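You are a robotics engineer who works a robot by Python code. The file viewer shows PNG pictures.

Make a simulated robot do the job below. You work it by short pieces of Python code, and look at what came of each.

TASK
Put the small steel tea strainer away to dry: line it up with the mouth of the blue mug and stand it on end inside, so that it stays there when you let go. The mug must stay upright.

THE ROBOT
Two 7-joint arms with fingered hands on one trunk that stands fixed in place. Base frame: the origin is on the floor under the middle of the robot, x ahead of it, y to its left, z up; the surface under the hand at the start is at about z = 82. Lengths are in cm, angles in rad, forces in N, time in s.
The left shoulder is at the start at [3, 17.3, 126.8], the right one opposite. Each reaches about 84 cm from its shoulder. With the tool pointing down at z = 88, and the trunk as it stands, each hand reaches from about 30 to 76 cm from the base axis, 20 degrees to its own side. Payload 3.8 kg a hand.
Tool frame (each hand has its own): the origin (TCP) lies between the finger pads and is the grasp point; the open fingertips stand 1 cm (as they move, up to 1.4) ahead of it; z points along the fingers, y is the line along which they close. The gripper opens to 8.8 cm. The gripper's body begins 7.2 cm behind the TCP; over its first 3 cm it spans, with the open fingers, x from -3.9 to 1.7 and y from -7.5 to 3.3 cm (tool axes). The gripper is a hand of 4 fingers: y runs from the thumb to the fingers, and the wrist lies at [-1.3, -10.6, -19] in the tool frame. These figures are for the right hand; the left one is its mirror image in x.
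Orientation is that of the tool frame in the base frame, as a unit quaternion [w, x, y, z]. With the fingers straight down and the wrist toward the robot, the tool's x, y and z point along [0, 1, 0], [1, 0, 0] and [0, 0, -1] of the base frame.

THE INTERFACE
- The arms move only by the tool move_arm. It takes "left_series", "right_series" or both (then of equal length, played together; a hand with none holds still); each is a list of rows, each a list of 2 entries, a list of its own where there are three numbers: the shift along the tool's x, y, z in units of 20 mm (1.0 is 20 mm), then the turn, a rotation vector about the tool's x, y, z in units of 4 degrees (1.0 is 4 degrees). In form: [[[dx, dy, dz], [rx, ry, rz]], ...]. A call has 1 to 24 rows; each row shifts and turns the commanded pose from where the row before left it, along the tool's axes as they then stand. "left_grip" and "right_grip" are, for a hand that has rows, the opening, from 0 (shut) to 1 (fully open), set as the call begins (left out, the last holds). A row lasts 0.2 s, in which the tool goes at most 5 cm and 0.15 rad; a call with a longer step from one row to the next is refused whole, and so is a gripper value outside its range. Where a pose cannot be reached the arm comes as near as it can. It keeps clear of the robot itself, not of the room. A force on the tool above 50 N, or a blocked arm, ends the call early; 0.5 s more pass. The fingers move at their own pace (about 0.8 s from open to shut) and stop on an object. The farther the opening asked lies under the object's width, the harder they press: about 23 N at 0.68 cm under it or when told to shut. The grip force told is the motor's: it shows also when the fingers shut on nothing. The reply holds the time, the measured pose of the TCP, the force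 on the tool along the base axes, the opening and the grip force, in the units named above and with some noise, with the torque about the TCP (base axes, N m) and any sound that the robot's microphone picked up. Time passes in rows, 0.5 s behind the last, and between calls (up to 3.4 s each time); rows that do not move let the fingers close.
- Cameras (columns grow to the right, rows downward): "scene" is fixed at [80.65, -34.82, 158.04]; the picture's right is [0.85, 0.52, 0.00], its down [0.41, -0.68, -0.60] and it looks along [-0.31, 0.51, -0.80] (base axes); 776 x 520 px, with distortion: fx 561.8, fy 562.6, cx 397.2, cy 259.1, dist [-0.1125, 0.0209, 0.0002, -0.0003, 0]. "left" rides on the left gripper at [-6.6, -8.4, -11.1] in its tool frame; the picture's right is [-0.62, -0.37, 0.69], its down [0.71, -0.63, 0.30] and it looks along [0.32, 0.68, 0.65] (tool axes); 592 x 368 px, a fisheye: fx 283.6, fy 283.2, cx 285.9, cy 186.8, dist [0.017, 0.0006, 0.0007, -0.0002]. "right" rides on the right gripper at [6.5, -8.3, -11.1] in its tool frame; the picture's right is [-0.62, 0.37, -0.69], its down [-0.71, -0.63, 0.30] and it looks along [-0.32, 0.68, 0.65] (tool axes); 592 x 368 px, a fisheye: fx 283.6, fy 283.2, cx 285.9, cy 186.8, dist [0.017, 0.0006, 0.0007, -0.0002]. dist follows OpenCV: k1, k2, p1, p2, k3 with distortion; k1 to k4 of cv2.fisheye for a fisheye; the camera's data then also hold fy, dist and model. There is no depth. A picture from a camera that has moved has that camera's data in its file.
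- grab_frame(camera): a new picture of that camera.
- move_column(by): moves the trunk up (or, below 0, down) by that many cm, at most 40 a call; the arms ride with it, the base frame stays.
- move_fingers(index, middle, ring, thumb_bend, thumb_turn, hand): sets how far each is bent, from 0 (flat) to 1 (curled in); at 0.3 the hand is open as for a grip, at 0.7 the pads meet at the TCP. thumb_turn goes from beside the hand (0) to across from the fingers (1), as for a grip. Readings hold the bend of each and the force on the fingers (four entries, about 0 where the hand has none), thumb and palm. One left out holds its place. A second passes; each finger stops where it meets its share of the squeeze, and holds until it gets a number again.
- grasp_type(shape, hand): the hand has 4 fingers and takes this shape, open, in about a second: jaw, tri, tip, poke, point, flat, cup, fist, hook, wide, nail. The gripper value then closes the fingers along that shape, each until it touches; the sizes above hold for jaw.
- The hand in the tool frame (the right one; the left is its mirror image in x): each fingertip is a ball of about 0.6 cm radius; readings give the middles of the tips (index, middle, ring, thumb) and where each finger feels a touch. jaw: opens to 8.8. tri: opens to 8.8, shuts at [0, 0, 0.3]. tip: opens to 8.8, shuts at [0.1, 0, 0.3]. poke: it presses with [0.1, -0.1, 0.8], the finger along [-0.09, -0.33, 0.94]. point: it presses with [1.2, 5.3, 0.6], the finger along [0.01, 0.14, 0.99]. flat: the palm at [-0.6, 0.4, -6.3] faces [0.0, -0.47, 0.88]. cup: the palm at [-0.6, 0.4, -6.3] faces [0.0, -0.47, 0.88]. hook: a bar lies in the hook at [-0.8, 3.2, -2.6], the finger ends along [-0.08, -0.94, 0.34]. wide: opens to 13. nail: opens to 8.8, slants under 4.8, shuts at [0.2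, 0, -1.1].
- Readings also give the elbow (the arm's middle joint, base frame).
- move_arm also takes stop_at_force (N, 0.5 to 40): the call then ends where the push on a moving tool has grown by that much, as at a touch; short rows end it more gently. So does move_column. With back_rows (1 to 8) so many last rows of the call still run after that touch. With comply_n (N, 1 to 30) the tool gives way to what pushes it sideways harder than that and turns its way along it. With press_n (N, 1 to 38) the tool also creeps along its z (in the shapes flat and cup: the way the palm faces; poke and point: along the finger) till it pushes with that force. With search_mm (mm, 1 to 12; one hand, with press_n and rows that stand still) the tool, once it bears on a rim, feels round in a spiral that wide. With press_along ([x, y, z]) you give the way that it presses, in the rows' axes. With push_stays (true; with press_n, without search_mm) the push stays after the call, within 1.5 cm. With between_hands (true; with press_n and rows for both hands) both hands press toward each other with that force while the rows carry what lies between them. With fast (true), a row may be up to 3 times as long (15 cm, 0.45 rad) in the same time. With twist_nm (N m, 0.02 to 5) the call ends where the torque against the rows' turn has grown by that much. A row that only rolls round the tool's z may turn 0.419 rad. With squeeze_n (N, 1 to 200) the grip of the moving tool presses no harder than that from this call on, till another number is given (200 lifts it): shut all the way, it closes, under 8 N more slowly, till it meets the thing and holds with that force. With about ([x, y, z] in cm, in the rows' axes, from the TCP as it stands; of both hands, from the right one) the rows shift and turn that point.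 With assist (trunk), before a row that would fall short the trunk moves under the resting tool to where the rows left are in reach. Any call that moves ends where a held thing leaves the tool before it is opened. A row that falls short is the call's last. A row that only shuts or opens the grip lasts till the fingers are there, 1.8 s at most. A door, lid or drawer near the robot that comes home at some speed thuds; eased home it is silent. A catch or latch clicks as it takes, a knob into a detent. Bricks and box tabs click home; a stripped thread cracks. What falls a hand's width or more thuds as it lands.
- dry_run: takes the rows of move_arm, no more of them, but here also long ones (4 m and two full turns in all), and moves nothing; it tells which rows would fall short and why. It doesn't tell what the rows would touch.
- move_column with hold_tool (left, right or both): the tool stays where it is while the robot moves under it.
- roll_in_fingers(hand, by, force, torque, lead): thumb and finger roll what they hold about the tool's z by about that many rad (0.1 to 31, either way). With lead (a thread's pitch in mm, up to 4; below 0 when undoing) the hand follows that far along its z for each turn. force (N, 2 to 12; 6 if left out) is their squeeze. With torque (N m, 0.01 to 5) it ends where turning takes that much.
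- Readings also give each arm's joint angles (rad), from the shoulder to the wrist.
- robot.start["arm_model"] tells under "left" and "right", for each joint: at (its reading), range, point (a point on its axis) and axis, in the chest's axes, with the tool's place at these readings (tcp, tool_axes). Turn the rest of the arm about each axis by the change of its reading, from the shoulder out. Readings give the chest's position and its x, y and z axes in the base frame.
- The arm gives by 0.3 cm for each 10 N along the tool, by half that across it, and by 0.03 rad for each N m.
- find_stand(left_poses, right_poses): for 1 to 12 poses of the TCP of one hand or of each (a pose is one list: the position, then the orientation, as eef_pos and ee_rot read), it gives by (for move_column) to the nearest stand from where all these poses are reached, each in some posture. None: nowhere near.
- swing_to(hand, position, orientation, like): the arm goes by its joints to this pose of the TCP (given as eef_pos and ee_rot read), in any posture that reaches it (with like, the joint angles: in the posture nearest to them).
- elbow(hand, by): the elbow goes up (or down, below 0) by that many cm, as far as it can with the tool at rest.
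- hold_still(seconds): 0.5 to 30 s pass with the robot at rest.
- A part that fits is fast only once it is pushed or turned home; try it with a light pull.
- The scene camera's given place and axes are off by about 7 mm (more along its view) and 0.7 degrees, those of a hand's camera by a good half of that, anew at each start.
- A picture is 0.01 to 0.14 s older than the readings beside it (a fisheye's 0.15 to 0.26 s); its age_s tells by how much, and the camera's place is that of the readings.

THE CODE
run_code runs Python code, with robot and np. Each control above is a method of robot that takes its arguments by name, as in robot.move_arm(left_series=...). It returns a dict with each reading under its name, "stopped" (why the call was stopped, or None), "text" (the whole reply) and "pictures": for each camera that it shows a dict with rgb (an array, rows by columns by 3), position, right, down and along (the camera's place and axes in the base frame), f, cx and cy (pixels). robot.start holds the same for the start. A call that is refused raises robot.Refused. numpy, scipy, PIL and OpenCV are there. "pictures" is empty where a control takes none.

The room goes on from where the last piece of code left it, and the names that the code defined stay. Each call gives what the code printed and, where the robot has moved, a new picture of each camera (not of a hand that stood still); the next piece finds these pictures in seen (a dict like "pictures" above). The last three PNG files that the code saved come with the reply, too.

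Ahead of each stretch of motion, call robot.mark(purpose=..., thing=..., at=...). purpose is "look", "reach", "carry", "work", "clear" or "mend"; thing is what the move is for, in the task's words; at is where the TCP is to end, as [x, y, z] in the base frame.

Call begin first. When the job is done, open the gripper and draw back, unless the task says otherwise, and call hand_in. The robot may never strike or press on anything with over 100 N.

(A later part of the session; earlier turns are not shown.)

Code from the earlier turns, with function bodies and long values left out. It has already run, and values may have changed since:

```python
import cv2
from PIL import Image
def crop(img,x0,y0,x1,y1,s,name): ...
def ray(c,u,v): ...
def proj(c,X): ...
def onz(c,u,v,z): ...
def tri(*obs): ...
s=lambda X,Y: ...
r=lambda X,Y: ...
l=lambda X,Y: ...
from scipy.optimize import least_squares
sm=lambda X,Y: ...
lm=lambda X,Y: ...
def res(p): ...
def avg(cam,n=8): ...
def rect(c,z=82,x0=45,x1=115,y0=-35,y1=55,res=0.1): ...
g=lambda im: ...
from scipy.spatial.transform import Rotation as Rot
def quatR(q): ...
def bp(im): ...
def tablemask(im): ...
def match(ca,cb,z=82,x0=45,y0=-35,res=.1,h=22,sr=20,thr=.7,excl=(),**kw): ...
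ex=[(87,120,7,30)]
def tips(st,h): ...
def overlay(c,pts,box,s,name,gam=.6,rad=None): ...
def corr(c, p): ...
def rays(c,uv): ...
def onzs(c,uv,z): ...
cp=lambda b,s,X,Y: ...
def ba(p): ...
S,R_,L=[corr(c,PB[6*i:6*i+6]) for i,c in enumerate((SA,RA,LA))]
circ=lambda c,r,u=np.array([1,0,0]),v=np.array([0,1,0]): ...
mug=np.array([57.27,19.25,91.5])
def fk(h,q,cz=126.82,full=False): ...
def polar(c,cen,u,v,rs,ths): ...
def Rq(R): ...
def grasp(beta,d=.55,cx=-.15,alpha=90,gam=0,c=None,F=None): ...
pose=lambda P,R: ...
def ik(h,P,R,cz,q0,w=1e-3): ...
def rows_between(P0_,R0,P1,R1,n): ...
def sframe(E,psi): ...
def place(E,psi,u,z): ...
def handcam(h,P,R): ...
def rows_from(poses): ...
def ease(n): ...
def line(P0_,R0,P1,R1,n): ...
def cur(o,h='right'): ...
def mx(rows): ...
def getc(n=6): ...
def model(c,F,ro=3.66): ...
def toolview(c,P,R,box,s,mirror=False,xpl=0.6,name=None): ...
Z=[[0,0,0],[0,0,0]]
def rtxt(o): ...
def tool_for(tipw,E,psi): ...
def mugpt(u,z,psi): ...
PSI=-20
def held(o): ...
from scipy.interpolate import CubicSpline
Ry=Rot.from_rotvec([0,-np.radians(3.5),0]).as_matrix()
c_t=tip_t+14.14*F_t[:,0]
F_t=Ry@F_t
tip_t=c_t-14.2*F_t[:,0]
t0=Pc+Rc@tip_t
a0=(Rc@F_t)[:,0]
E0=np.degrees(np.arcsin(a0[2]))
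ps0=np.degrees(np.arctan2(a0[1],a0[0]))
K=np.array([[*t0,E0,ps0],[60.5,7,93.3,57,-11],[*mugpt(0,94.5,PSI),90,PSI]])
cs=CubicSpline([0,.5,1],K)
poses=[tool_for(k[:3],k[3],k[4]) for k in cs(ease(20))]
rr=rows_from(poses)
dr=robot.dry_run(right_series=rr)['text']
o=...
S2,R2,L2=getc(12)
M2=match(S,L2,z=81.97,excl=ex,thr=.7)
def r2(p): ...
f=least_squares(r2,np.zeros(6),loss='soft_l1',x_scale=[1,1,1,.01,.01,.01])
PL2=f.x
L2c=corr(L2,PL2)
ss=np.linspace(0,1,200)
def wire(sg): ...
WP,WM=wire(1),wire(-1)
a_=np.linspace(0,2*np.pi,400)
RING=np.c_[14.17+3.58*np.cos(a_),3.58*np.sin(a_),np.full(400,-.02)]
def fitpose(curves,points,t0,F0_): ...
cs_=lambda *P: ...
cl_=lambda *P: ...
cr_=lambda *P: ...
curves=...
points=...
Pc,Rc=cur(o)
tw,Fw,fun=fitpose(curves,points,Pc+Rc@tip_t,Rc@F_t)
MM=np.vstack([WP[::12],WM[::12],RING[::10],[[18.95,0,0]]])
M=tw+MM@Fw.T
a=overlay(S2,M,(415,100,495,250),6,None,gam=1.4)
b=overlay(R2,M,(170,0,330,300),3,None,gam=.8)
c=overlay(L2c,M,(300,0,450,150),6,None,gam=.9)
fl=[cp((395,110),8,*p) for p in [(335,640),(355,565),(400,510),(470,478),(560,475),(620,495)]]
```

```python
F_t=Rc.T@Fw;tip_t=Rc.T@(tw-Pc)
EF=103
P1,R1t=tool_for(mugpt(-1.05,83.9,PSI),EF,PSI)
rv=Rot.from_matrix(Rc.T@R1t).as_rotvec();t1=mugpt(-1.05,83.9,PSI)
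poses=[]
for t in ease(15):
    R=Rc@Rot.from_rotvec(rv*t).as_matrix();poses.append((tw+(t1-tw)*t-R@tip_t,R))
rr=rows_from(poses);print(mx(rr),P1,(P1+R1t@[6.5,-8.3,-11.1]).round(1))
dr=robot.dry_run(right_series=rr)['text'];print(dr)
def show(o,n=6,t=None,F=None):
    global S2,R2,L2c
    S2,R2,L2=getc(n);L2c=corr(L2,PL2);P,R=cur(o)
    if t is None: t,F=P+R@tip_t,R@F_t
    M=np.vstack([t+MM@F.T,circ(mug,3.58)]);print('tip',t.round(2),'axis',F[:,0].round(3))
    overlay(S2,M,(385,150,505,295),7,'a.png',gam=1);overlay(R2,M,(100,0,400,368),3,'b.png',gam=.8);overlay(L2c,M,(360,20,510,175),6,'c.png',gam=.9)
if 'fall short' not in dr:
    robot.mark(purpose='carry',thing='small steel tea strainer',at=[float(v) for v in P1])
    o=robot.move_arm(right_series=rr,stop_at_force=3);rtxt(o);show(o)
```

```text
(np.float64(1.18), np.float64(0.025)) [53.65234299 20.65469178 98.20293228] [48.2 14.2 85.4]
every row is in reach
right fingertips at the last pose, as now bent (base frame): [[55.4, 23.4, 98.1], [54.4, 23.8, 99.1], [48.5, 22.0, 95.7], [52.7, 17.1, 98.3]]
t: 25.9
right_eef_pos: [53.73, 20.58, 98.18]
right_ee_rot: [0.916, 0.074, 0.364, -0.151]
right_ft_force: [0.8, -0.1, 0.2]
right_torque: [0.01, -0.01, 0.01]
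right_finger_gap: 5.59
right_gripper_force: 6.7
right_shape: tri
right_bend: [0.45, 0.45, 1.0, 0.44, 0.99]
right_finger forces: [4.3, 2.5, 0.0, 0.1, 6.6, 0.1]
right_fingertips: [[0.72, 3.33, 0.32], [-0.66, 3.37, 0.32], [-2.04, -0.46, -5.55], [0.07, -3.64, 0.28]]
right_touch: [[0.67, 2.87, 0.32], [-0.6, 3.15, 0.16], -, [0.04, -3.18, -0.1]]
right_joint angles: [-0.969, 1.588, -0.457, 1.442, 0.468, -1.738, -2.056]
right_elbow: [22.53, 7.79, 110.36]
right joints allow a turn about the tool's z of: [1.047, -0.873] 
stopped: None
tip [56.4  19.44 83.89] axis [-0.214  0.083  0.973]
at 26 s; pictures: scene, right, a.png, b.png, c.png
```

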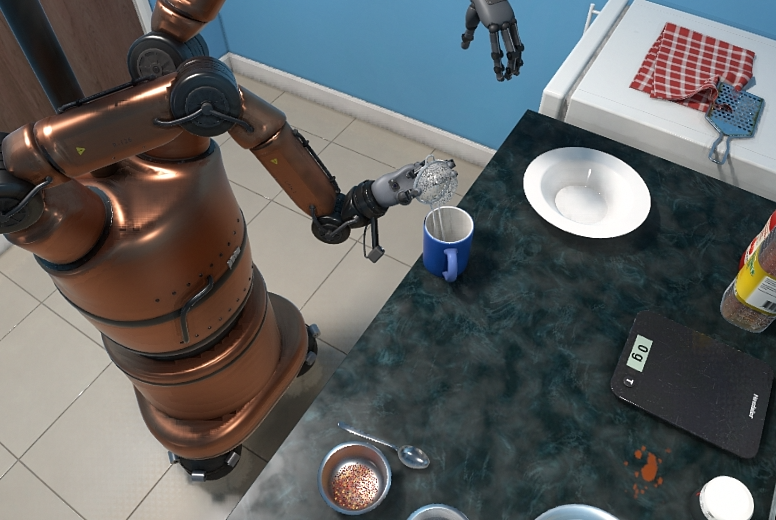

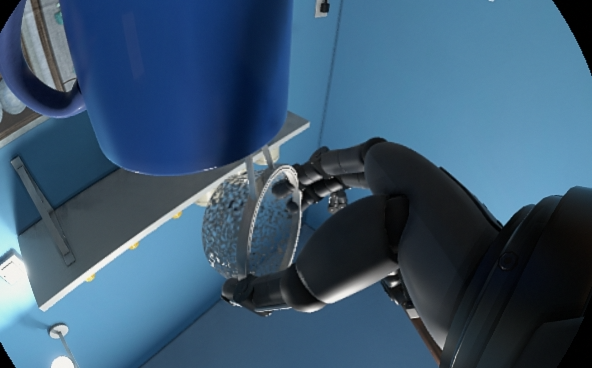

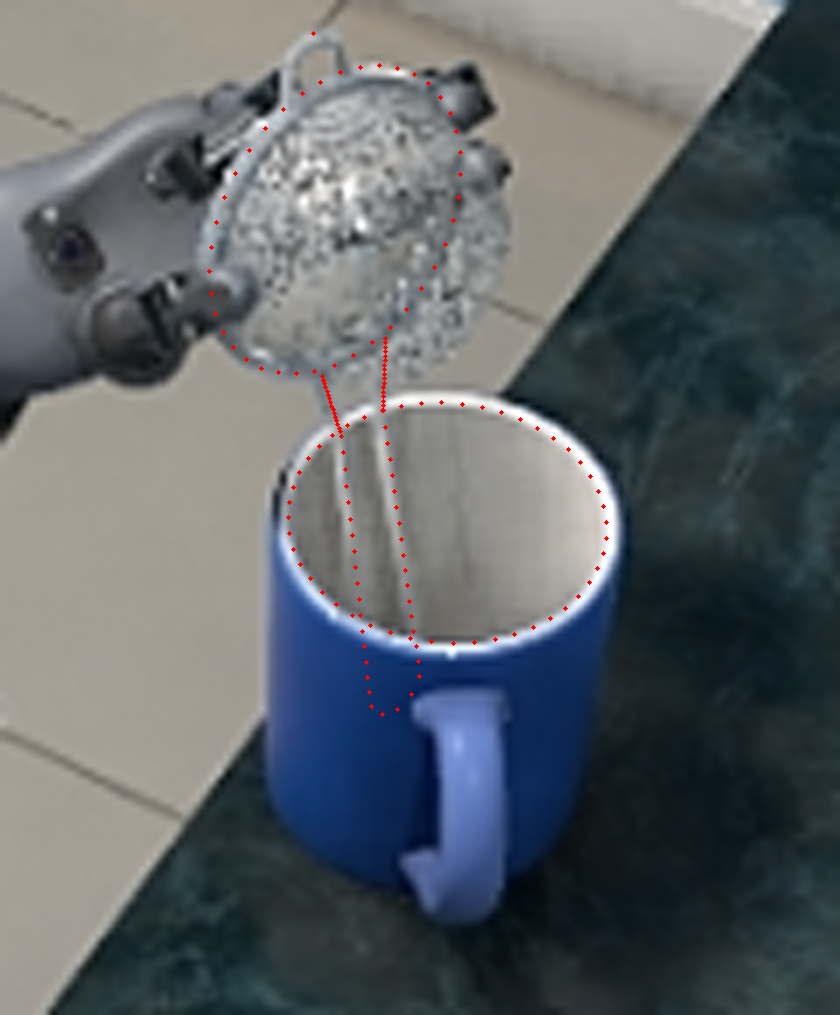

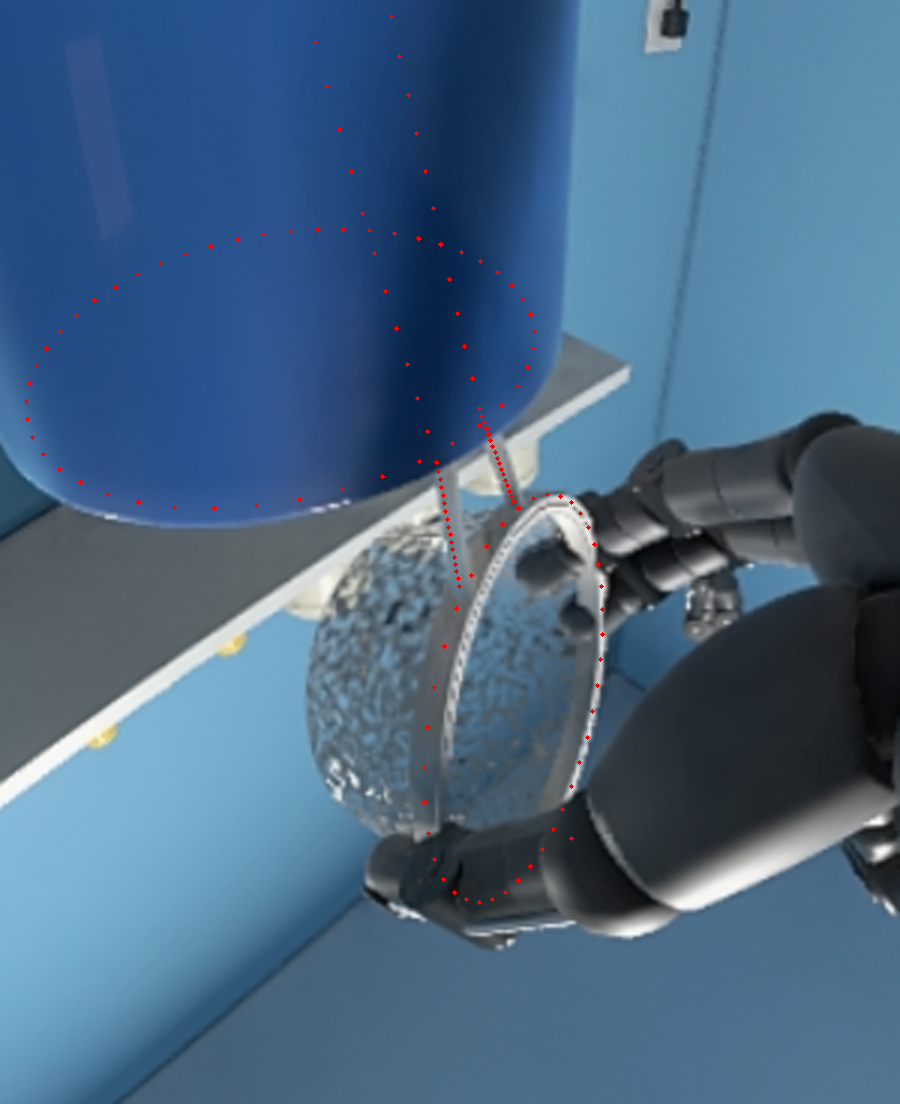

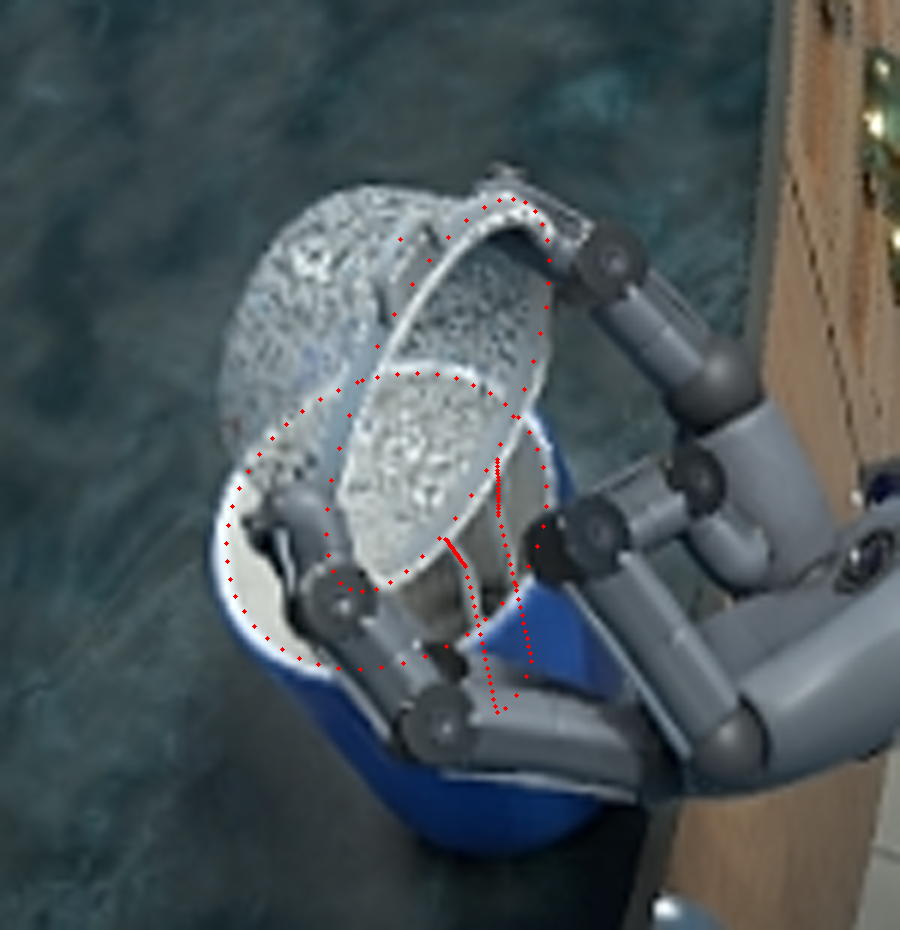

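```python
Pc,Rc=cur(o)
latv=np.array(sframe(EF,PSI)[1])
poses=[(Pc+[0,0,-.11*i]+latv*.1*min(i/5,1),Rc) for i in range(15)]
robot.mark(purpose='carry',thing='small steel tea strainer',at=[float(v) for v in Pc+[0,0,-1.1]])
o=robot.move_arm(right_series=rows_from(poses),stop_at_force=1.5);rtxt(o);show(o)
```

```text
t: 28.9
right_eef_pos: [53.66, 20.69, 97.14]
right_ee_rot: [0.916, 0.074, 0.365, -0.15]
right_ft_force: [-0.2, 0.2, -0.3]
right_torque: [-0.01, 0.0, -0.01]
right_finger_gap: 5.59
right_gripper_force: 6.3
right_shape: tri
right_bend: [0.45, 0.44, 1.0, 0.44, 0.99]
right_finger forces: [4.4, 2.4, 0.0, 0.0, 6.4, 0.1]
right_fingertips: [[0.72, 3.33, 0.32], [-0.66, 3.37, 0.32], [-2.04, -0.46, -5.55], [0.01, -3.58, 0.29]]
right_touch: [[0.65, 3.03, 0.39], [-0.57, 2.95, 0.19], -, [0.0, -3.16, -0.18]]
right_joint angles: [-0.96, 1.618, -0.456, 1.414, 0.471, -1.74, -2.058]
right_elbow: [22.86, 8.13, 109.04]
right joints allow a turn about the tool's z of: [1.047, -0.873]
stopped in row 13 (right hand): the force on the tool changed by as much as was asked; the commanded pose now lies on the row's line, as far along as the tool got 
stopped: stopped in row 13 (right hand): the force on the tool changed by as much as was asked; the commanded pose now lies on the row's line, as far along as the tool got
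tip [56.3  19.57 82.85] axis [-0.212  0.082  0.974]
at 29 s; pictures: scene, right, a.png, b.png, c.png
```

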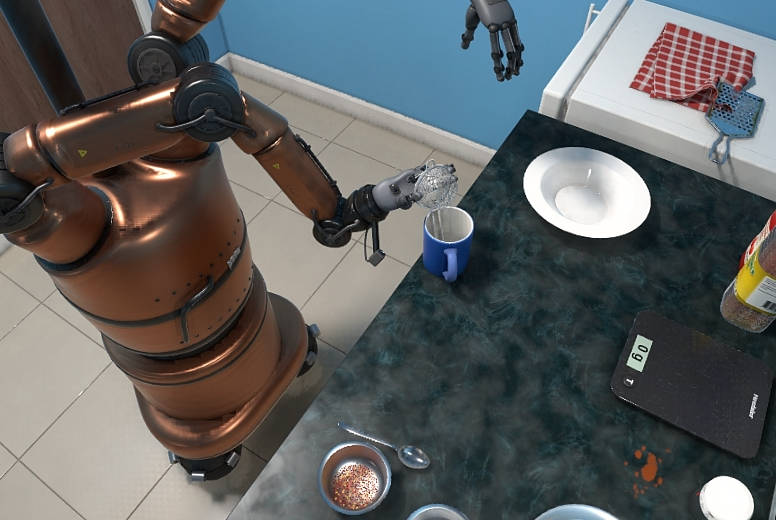

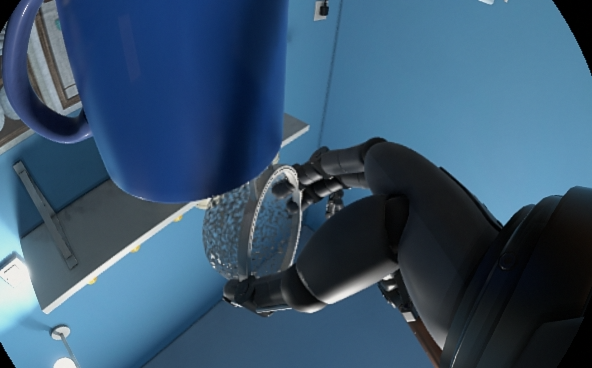

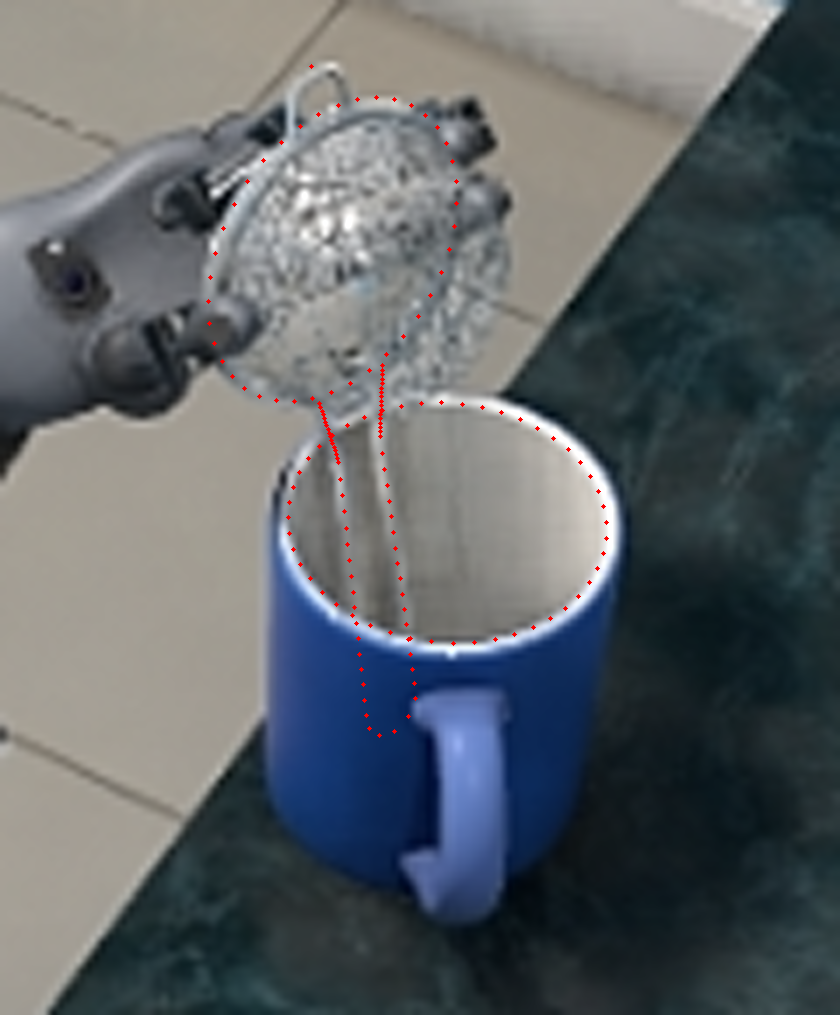

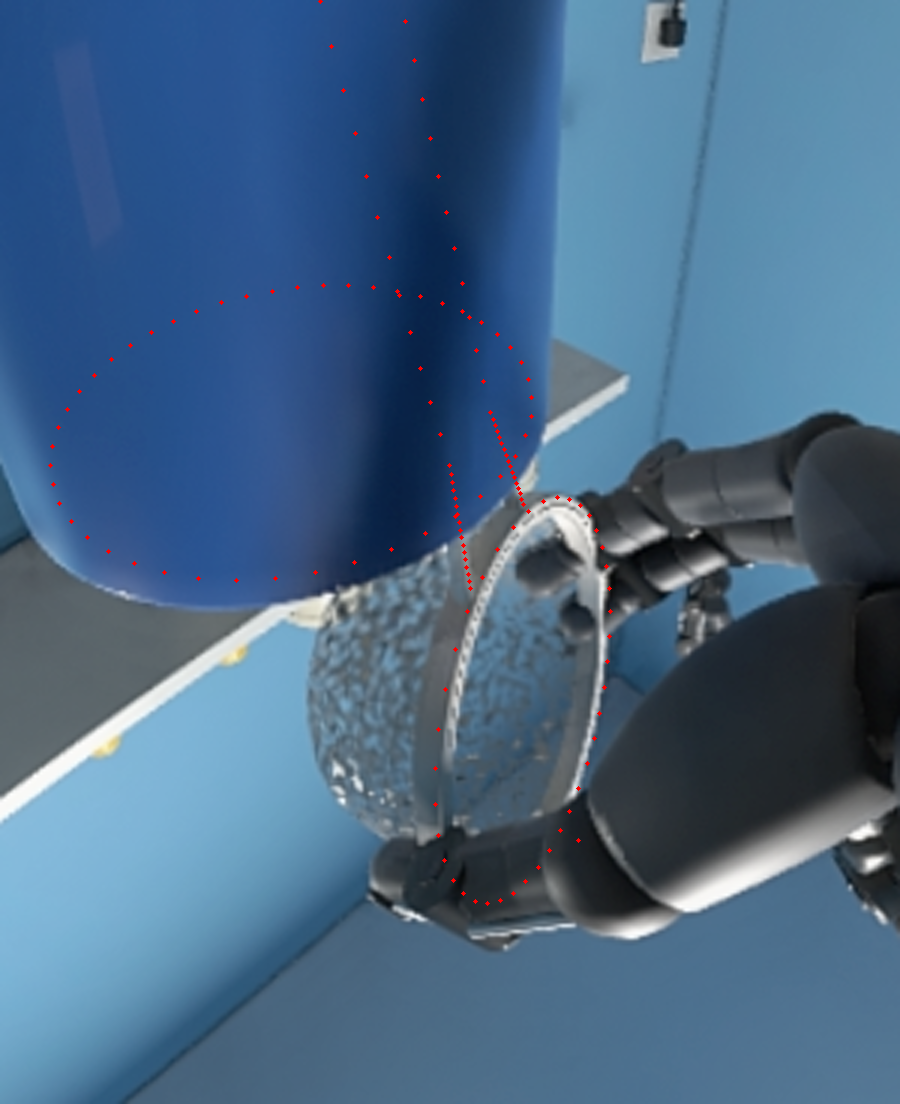

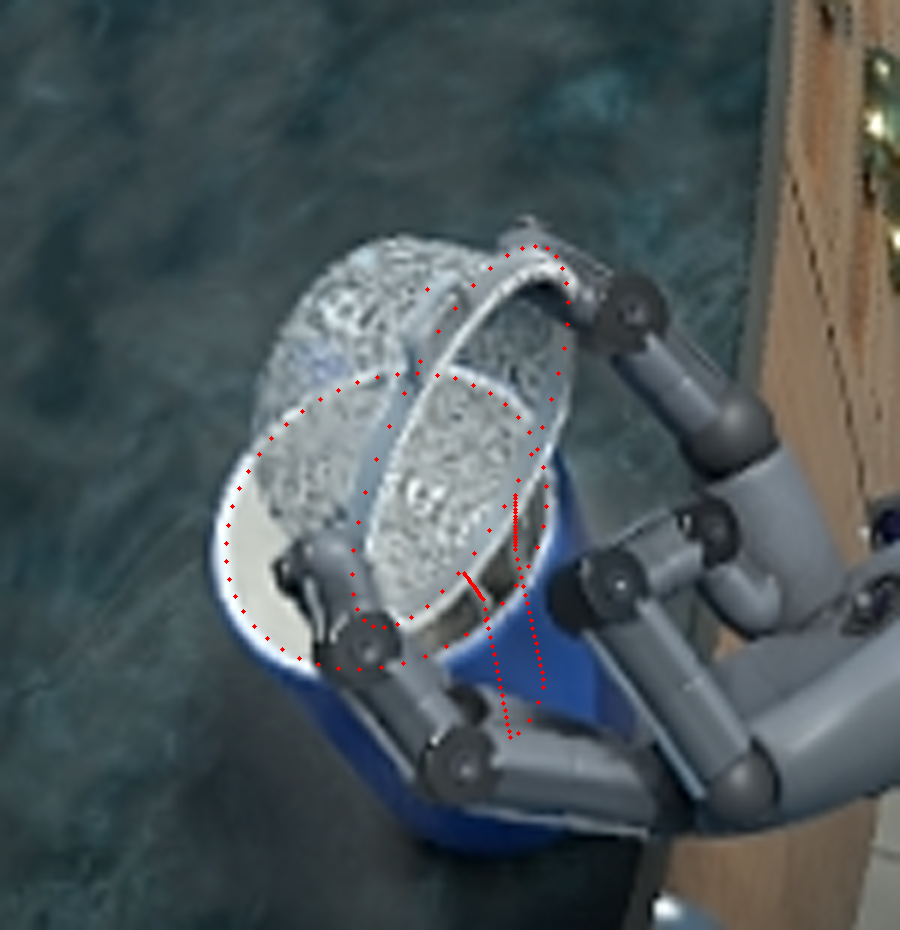

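```python
Pc,Rc=cur(o);t_rel,F_rel=Pc+Rc@tip_t,Rc@F_t
robot.mark(purpose='clear',thing='small steel tea strainer',at=[float(v) for v in Pc])
o=robot.move_arm(right_series=[Z]*2,right_grip=1.0);rtxt(o);show(o,t=t_rel,F=F_rel)
```

```text
t: 30.6
right_eef_pos: [53.67, 20.69, 97.17]
right_ee_rot: [0.916, 0.074, 0.365, -0.15]
right_ft_force: [0.0, -0.9, -0.4]
right_mean force: [-0.02, 0.34, 0.09]
right_torque: [-0.01, 0.0, 0.0]
right_finger_gap: 8.76
right_gripper_force: 0.1
right_shape: tri
right_bend: [0.3, 0.3, 0.95, 0.3, 0.97]
right_finger forces: [0.1, 0.0, 0.0, 0.0, 0.0, 0.1]
right_fingertips: [[0.68, 5.03, 0.26], [-0.65, 4.97, 0.26], [-2.11, -0.54, -4.7], [-0.01, -5.09, 0.13]]
right_joint angles: [-0.96, 1.618, -0.456, 1.414, 0.471, -1.74, -2.058]
right_elbow: [22.86, 8.13, 109.04]
right joints allow a turn about the tool's z of: [1.047, -0.873] 
stopped: None
tip [56.3  19.57 82.85] axis [-0.212  0.082  0.974]
at 31 s; pictures: scene, right, a.png, b.png, c.png
```

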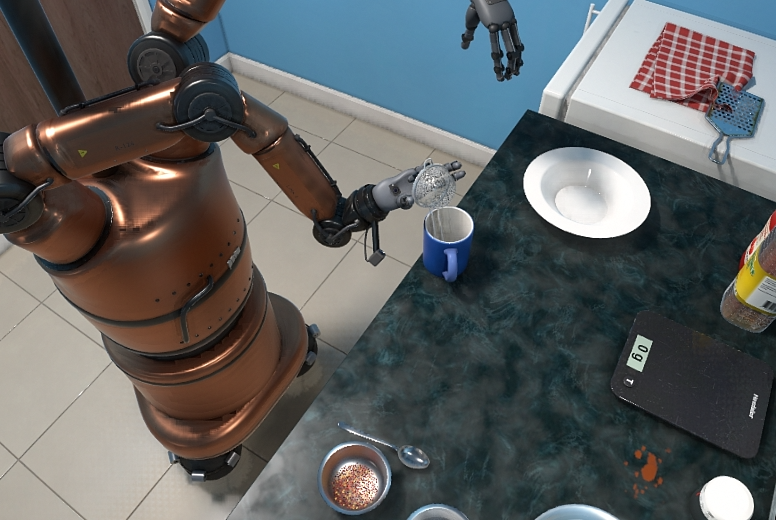

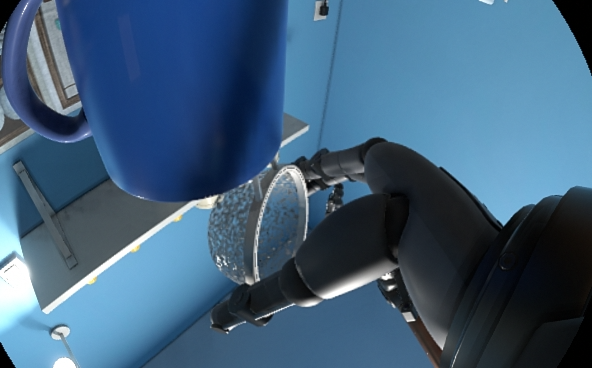

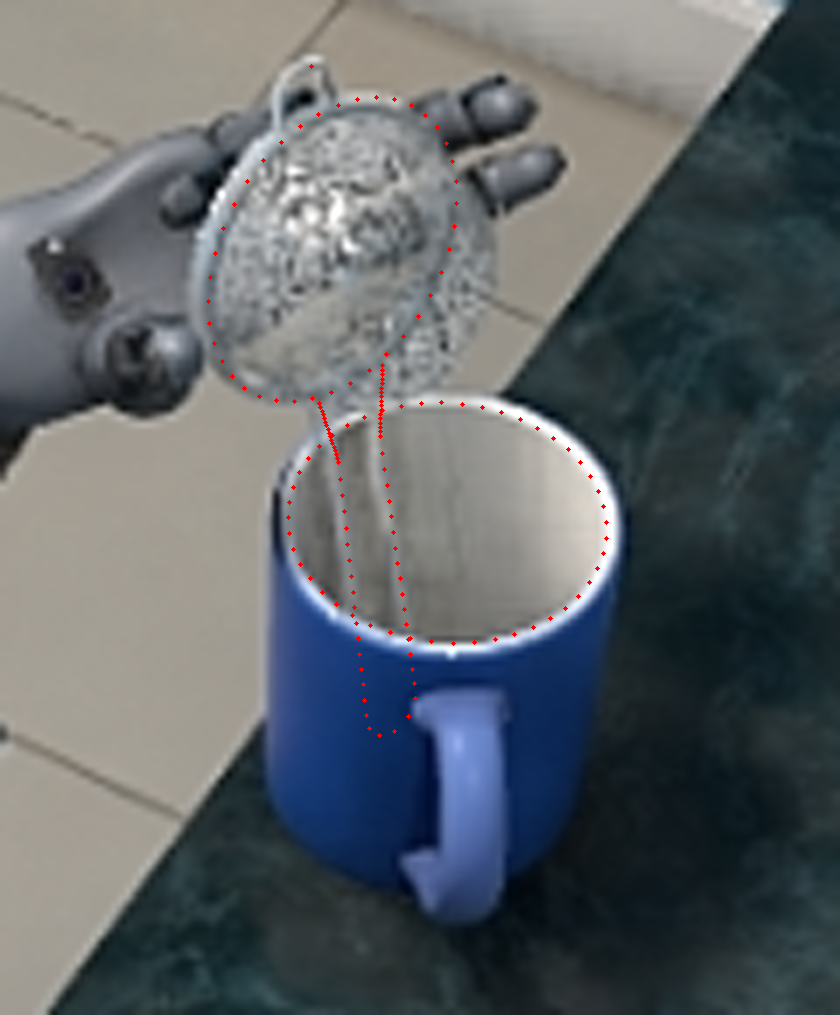

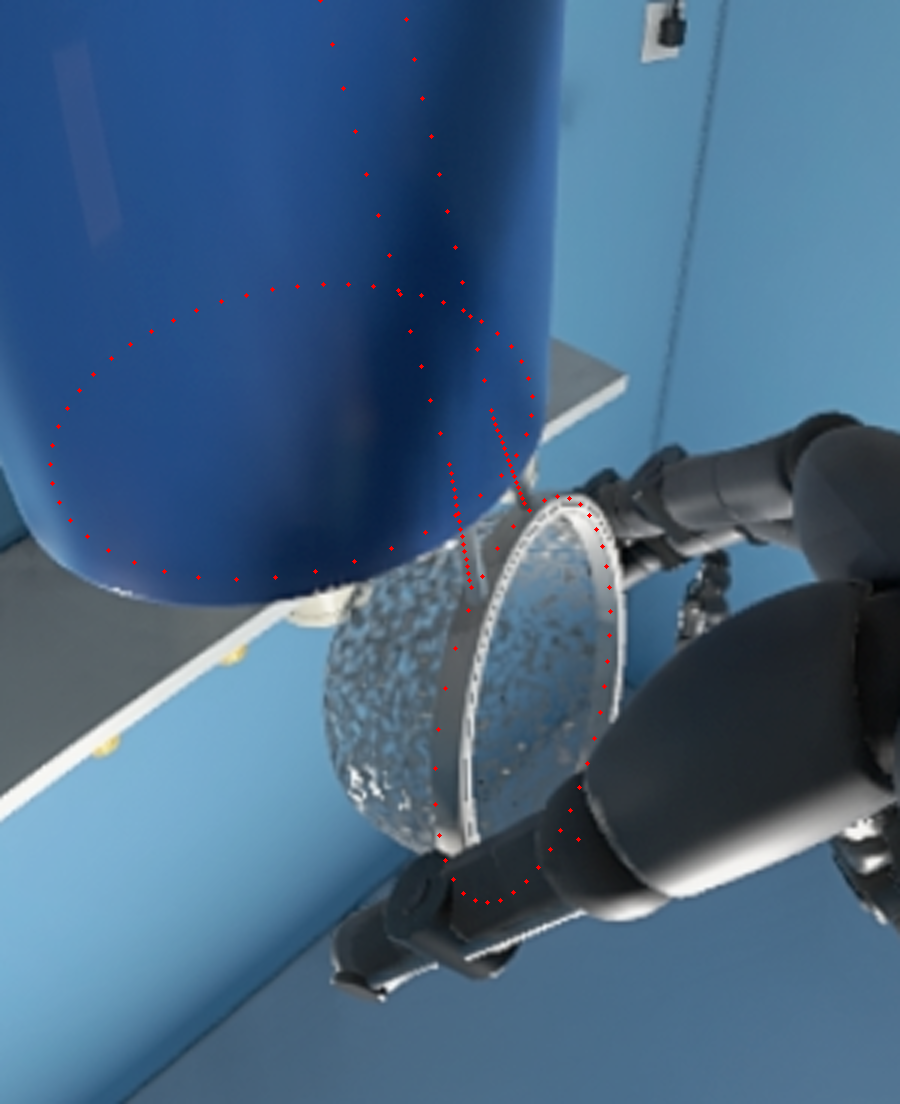

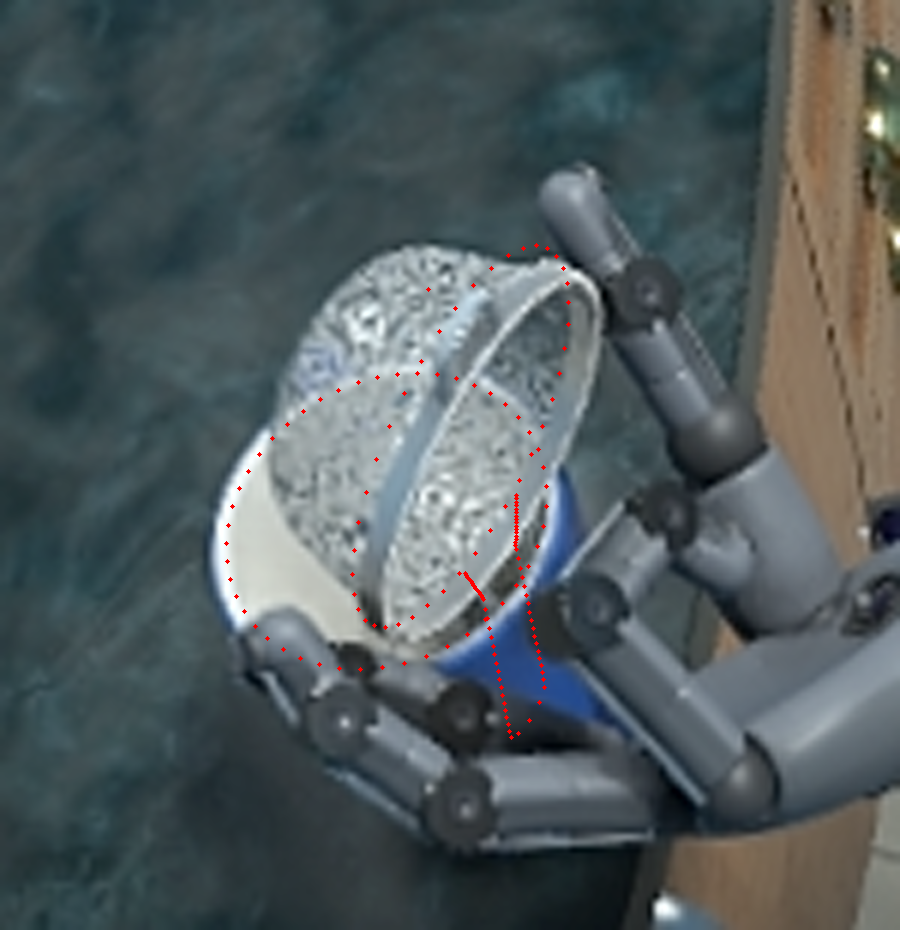

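```python
Pc,Rc=cur(o)
back=-np.array([np.cos(np.radians(PSI)),np.sin(np.radians(PSI)),0])
poses=[]
for t in ease(14):
    w=max(0,(t-.3)/.7)**2
    R=Rot.from_rotvec(latv*np.radians(14)*w).as_matrix()@Rc
    poses.append((Pc+back*9*t+np.array([0,-2.5,3.])*w,R))
rr=rows_from(poses);print(mx(rr),poses[-1][0])
dr=robot.dry_run(right_series=rr)['text'];print(dr)
if 'fall short' not in dr:
    robot.mark(purpose='clear',thing='small steel tea strainer',at=[float(v) for v in poses[-1][0]])
    o=robot.move_arm(right_series=rr);rtxt(o);show(o,t=t_rel,F=F_rel);Sa,La=S2,L2c
```

```text
(np.float64(0.99), np.float64(0.042)) [ 45.21276641  21.26818129 100.17      ]
every row is in reach
right fingertips at the last pose, as now bent (base frame): [[47.4, 25.7, 99.8], [46.8, 25.9, 101.0], [40.2, 22.3, 99.3], [43.7, 16.4, 100.0]]
t: 33.7
right_eef_pos: [45.31, 21.2, 100.16]
right_ee_rot: [0.866, 0.095, 0.472, -0.139]
right_ft_force: [0.2, -0.5, -0.5]
right_torque: [0.01, 0.0, -0.03]
right_finger_gap: 8.76
right_gripper_force: 0.1
right_shape: tri
right_bend: [0.3, 0.3, 0.95, 0.3, 0.97]
right_finger forces: [0.1, 0.0, 0.0, 0.0, 0.1, 0.0]
right_fingertips: [[0.68, 5.03, 0.26], [-0.65, 4.97, 0.26], [-2.11, -0.54, -4.7], [-0.01, -5.09, 0.13]]
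right_joint angles: [-1.112, 1.351, -0.262, 1.817, 0.599, -1.761, -2.018]
right_elbow: [18.02, 8.42, 118.14]
right joints allow a turn about the tool's z of: [0.873, -0.873] 
stopped: None
tip [56.3  19.57 82.85] axis [-0.212  0.082  0.974]
at 34 s; pictures: scene, right, a.png, b.png, c.png
```

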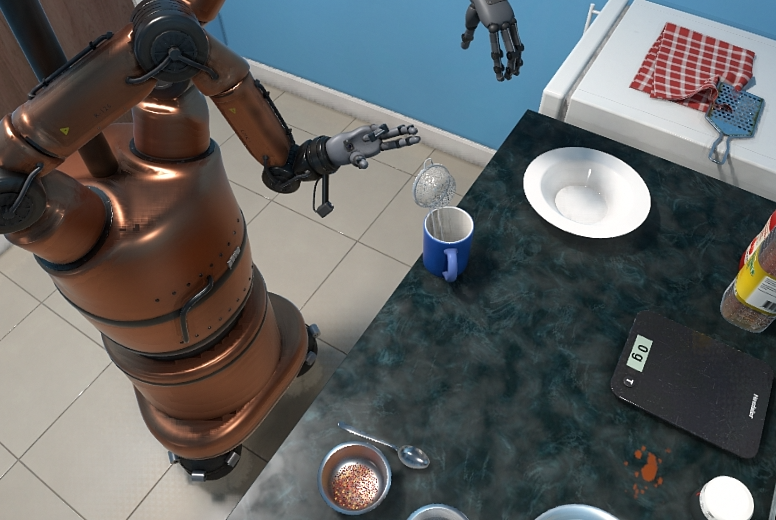

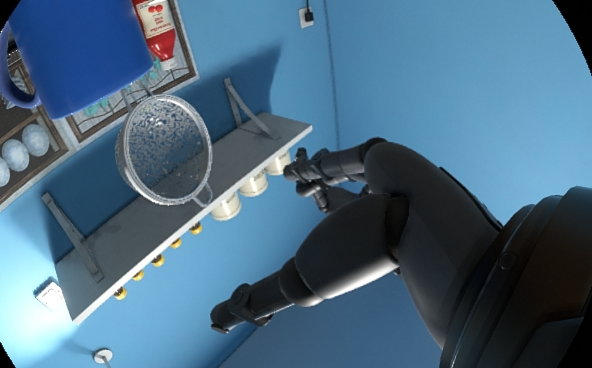

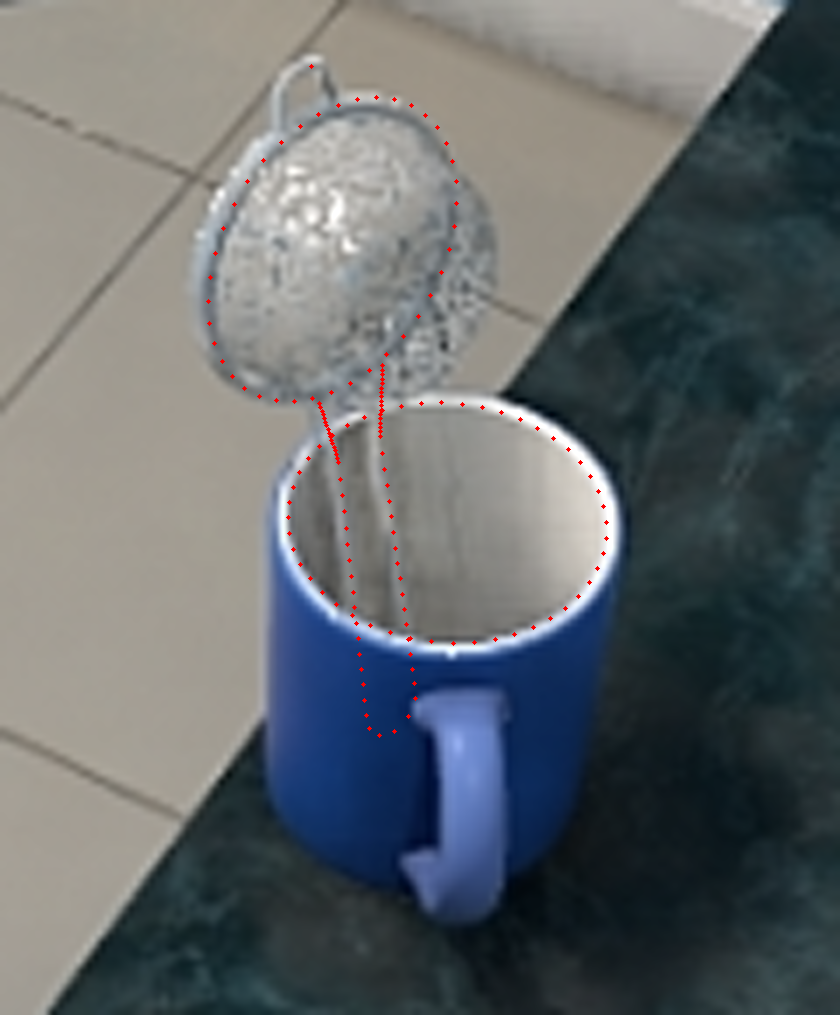

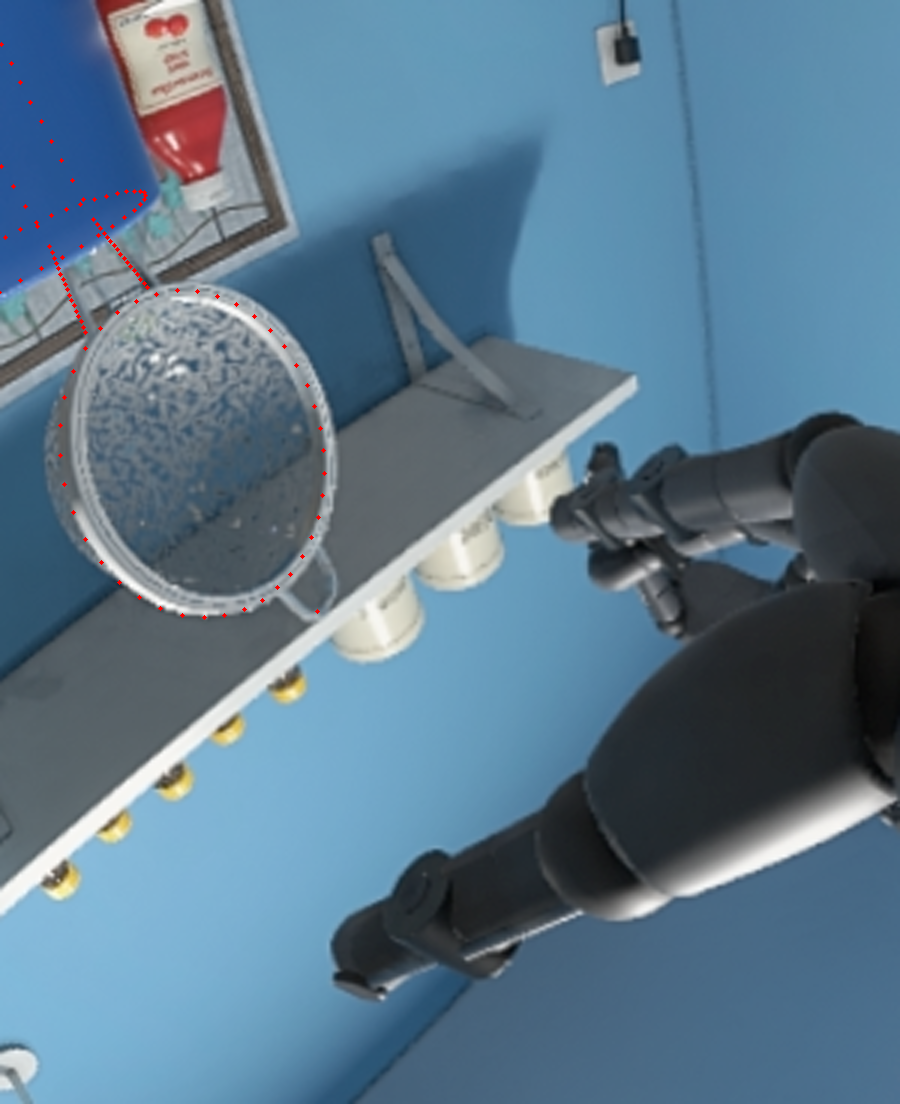

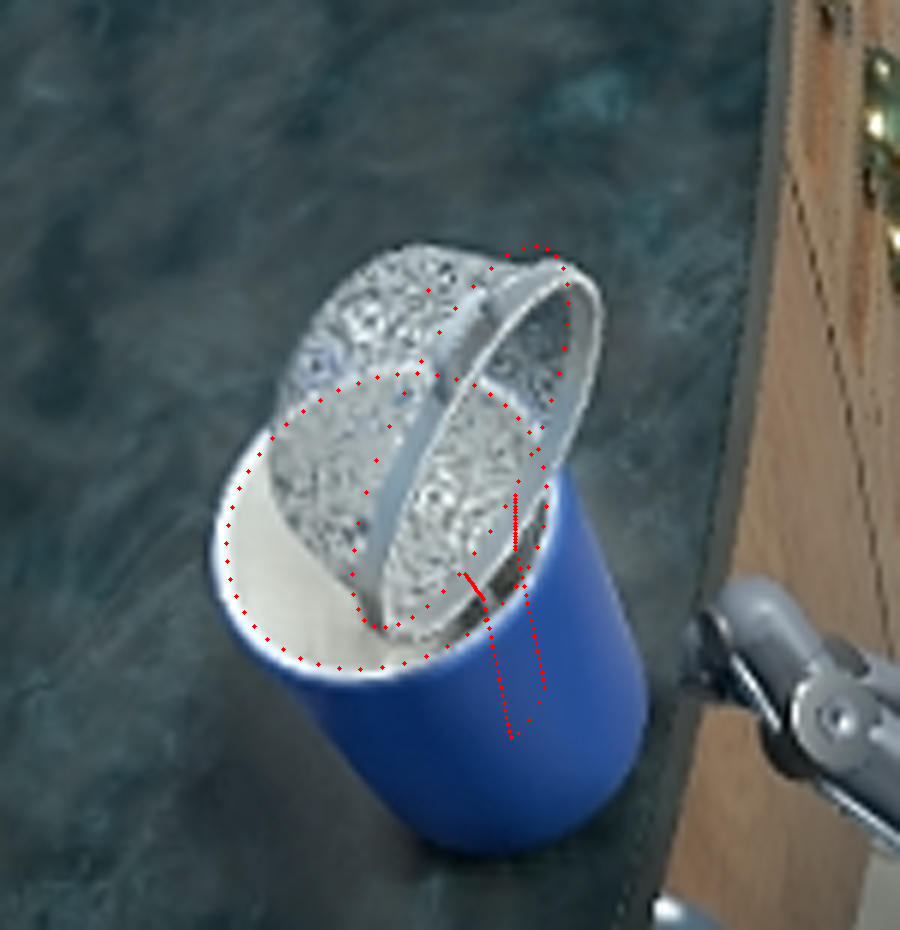

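```python
Pc,Rc=cur(o)
P1=Pc+[-4,-4,4];R1t=Rot.from_rotvec(latv*np.radians(10)).as_matrix()@Rc
rr=rows_from(line(Pc,Rc,P1,R1t,7))
dr=robot.dry_run(right_series=rr)['text'];print(dr)
if 'fall short' not in dr:
    robot.mark(purpose='clear',thing='small steel tea strainer',at=[float(v) for v in P1])
    o=robot.move_arm(right_series=rr);rtxt(o)
o=robot.hold_still(seconds=4);print(o['t'],o['stopped'])
show(o,t=t_rel,F=F_rel)
for A,B,(x0,y0,x1,y1) in ((La,L2c,(412,65,455,120)),(Sa,S2,(416,165,452,205))):
    a=cv2.cvtColor(A['rgb'],cv2.COLOR_RGB2GRAY)[y0:y1,x0:x1].astype(np.float32);b=cv2.cvtColor(B['rgb'],cv2.COLOR_RGB2GRAY)[y0:y1,x0:x1].astype(np.float32)
    print('shift px',cv2.phaseCorrelate(a,b,cv2.createHanningWindow(a.shape[::-1],cv2.CV_32F)))
```

```text
every row is in reach
right fingertips at the last pose, as now bent (base frame): [[43.4, 21.8, 103.7], [42.9, 21.9, 105.0], [36.2, 18.4, 104.2], [39.6, 12.5, 104.0]]
t: 35.5
right_eef_pos: [41.22, 17.2, 104.06]
right_ee_rot: [0.819, 0.108, 0.548, -0.135]
right_ft_force: [0.9, 0.9, -0.3]
right_torque: [-0.02, 0.0, 0.02]
right_finger_gap: 8.76
right_gripper_force: 0.0
right_shape: tri
right_bend: [0.3, 0.3, 0.95, 0.3, 0.97]
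right_finger forces: [0.1, 0.1, 0.0, 0.0, 0.0, 0.0]
right_fingertips: [[0.68, 5.03, 0.26], [-0.65, 4.97, 0.26], [-2.11, -0.54, -4.7], [-0.01, -5.09, 0.13]]
right_joint angles: [-1.152, 1.073, -0.176, 2.133, 0.672, -1.719, -1.963]
right_elbow: [15.88, 3.83, 125.74]
right joints allow a turn about the tool's z of: [0.873, -0.873] 
stopped: None
39.5 None
tip [56.3  19.57 82.85] axis [-0.212  0.082  0.974]
shift px ((0.49984805798933607, -0.021365679907756174), 0.956529739079652)
shift px ((-0.012996692357774009, 0.01307732025550834), 0.9965050732509957)
at 40 s; pictures: scene, right, a.png, b.png, c.png
```

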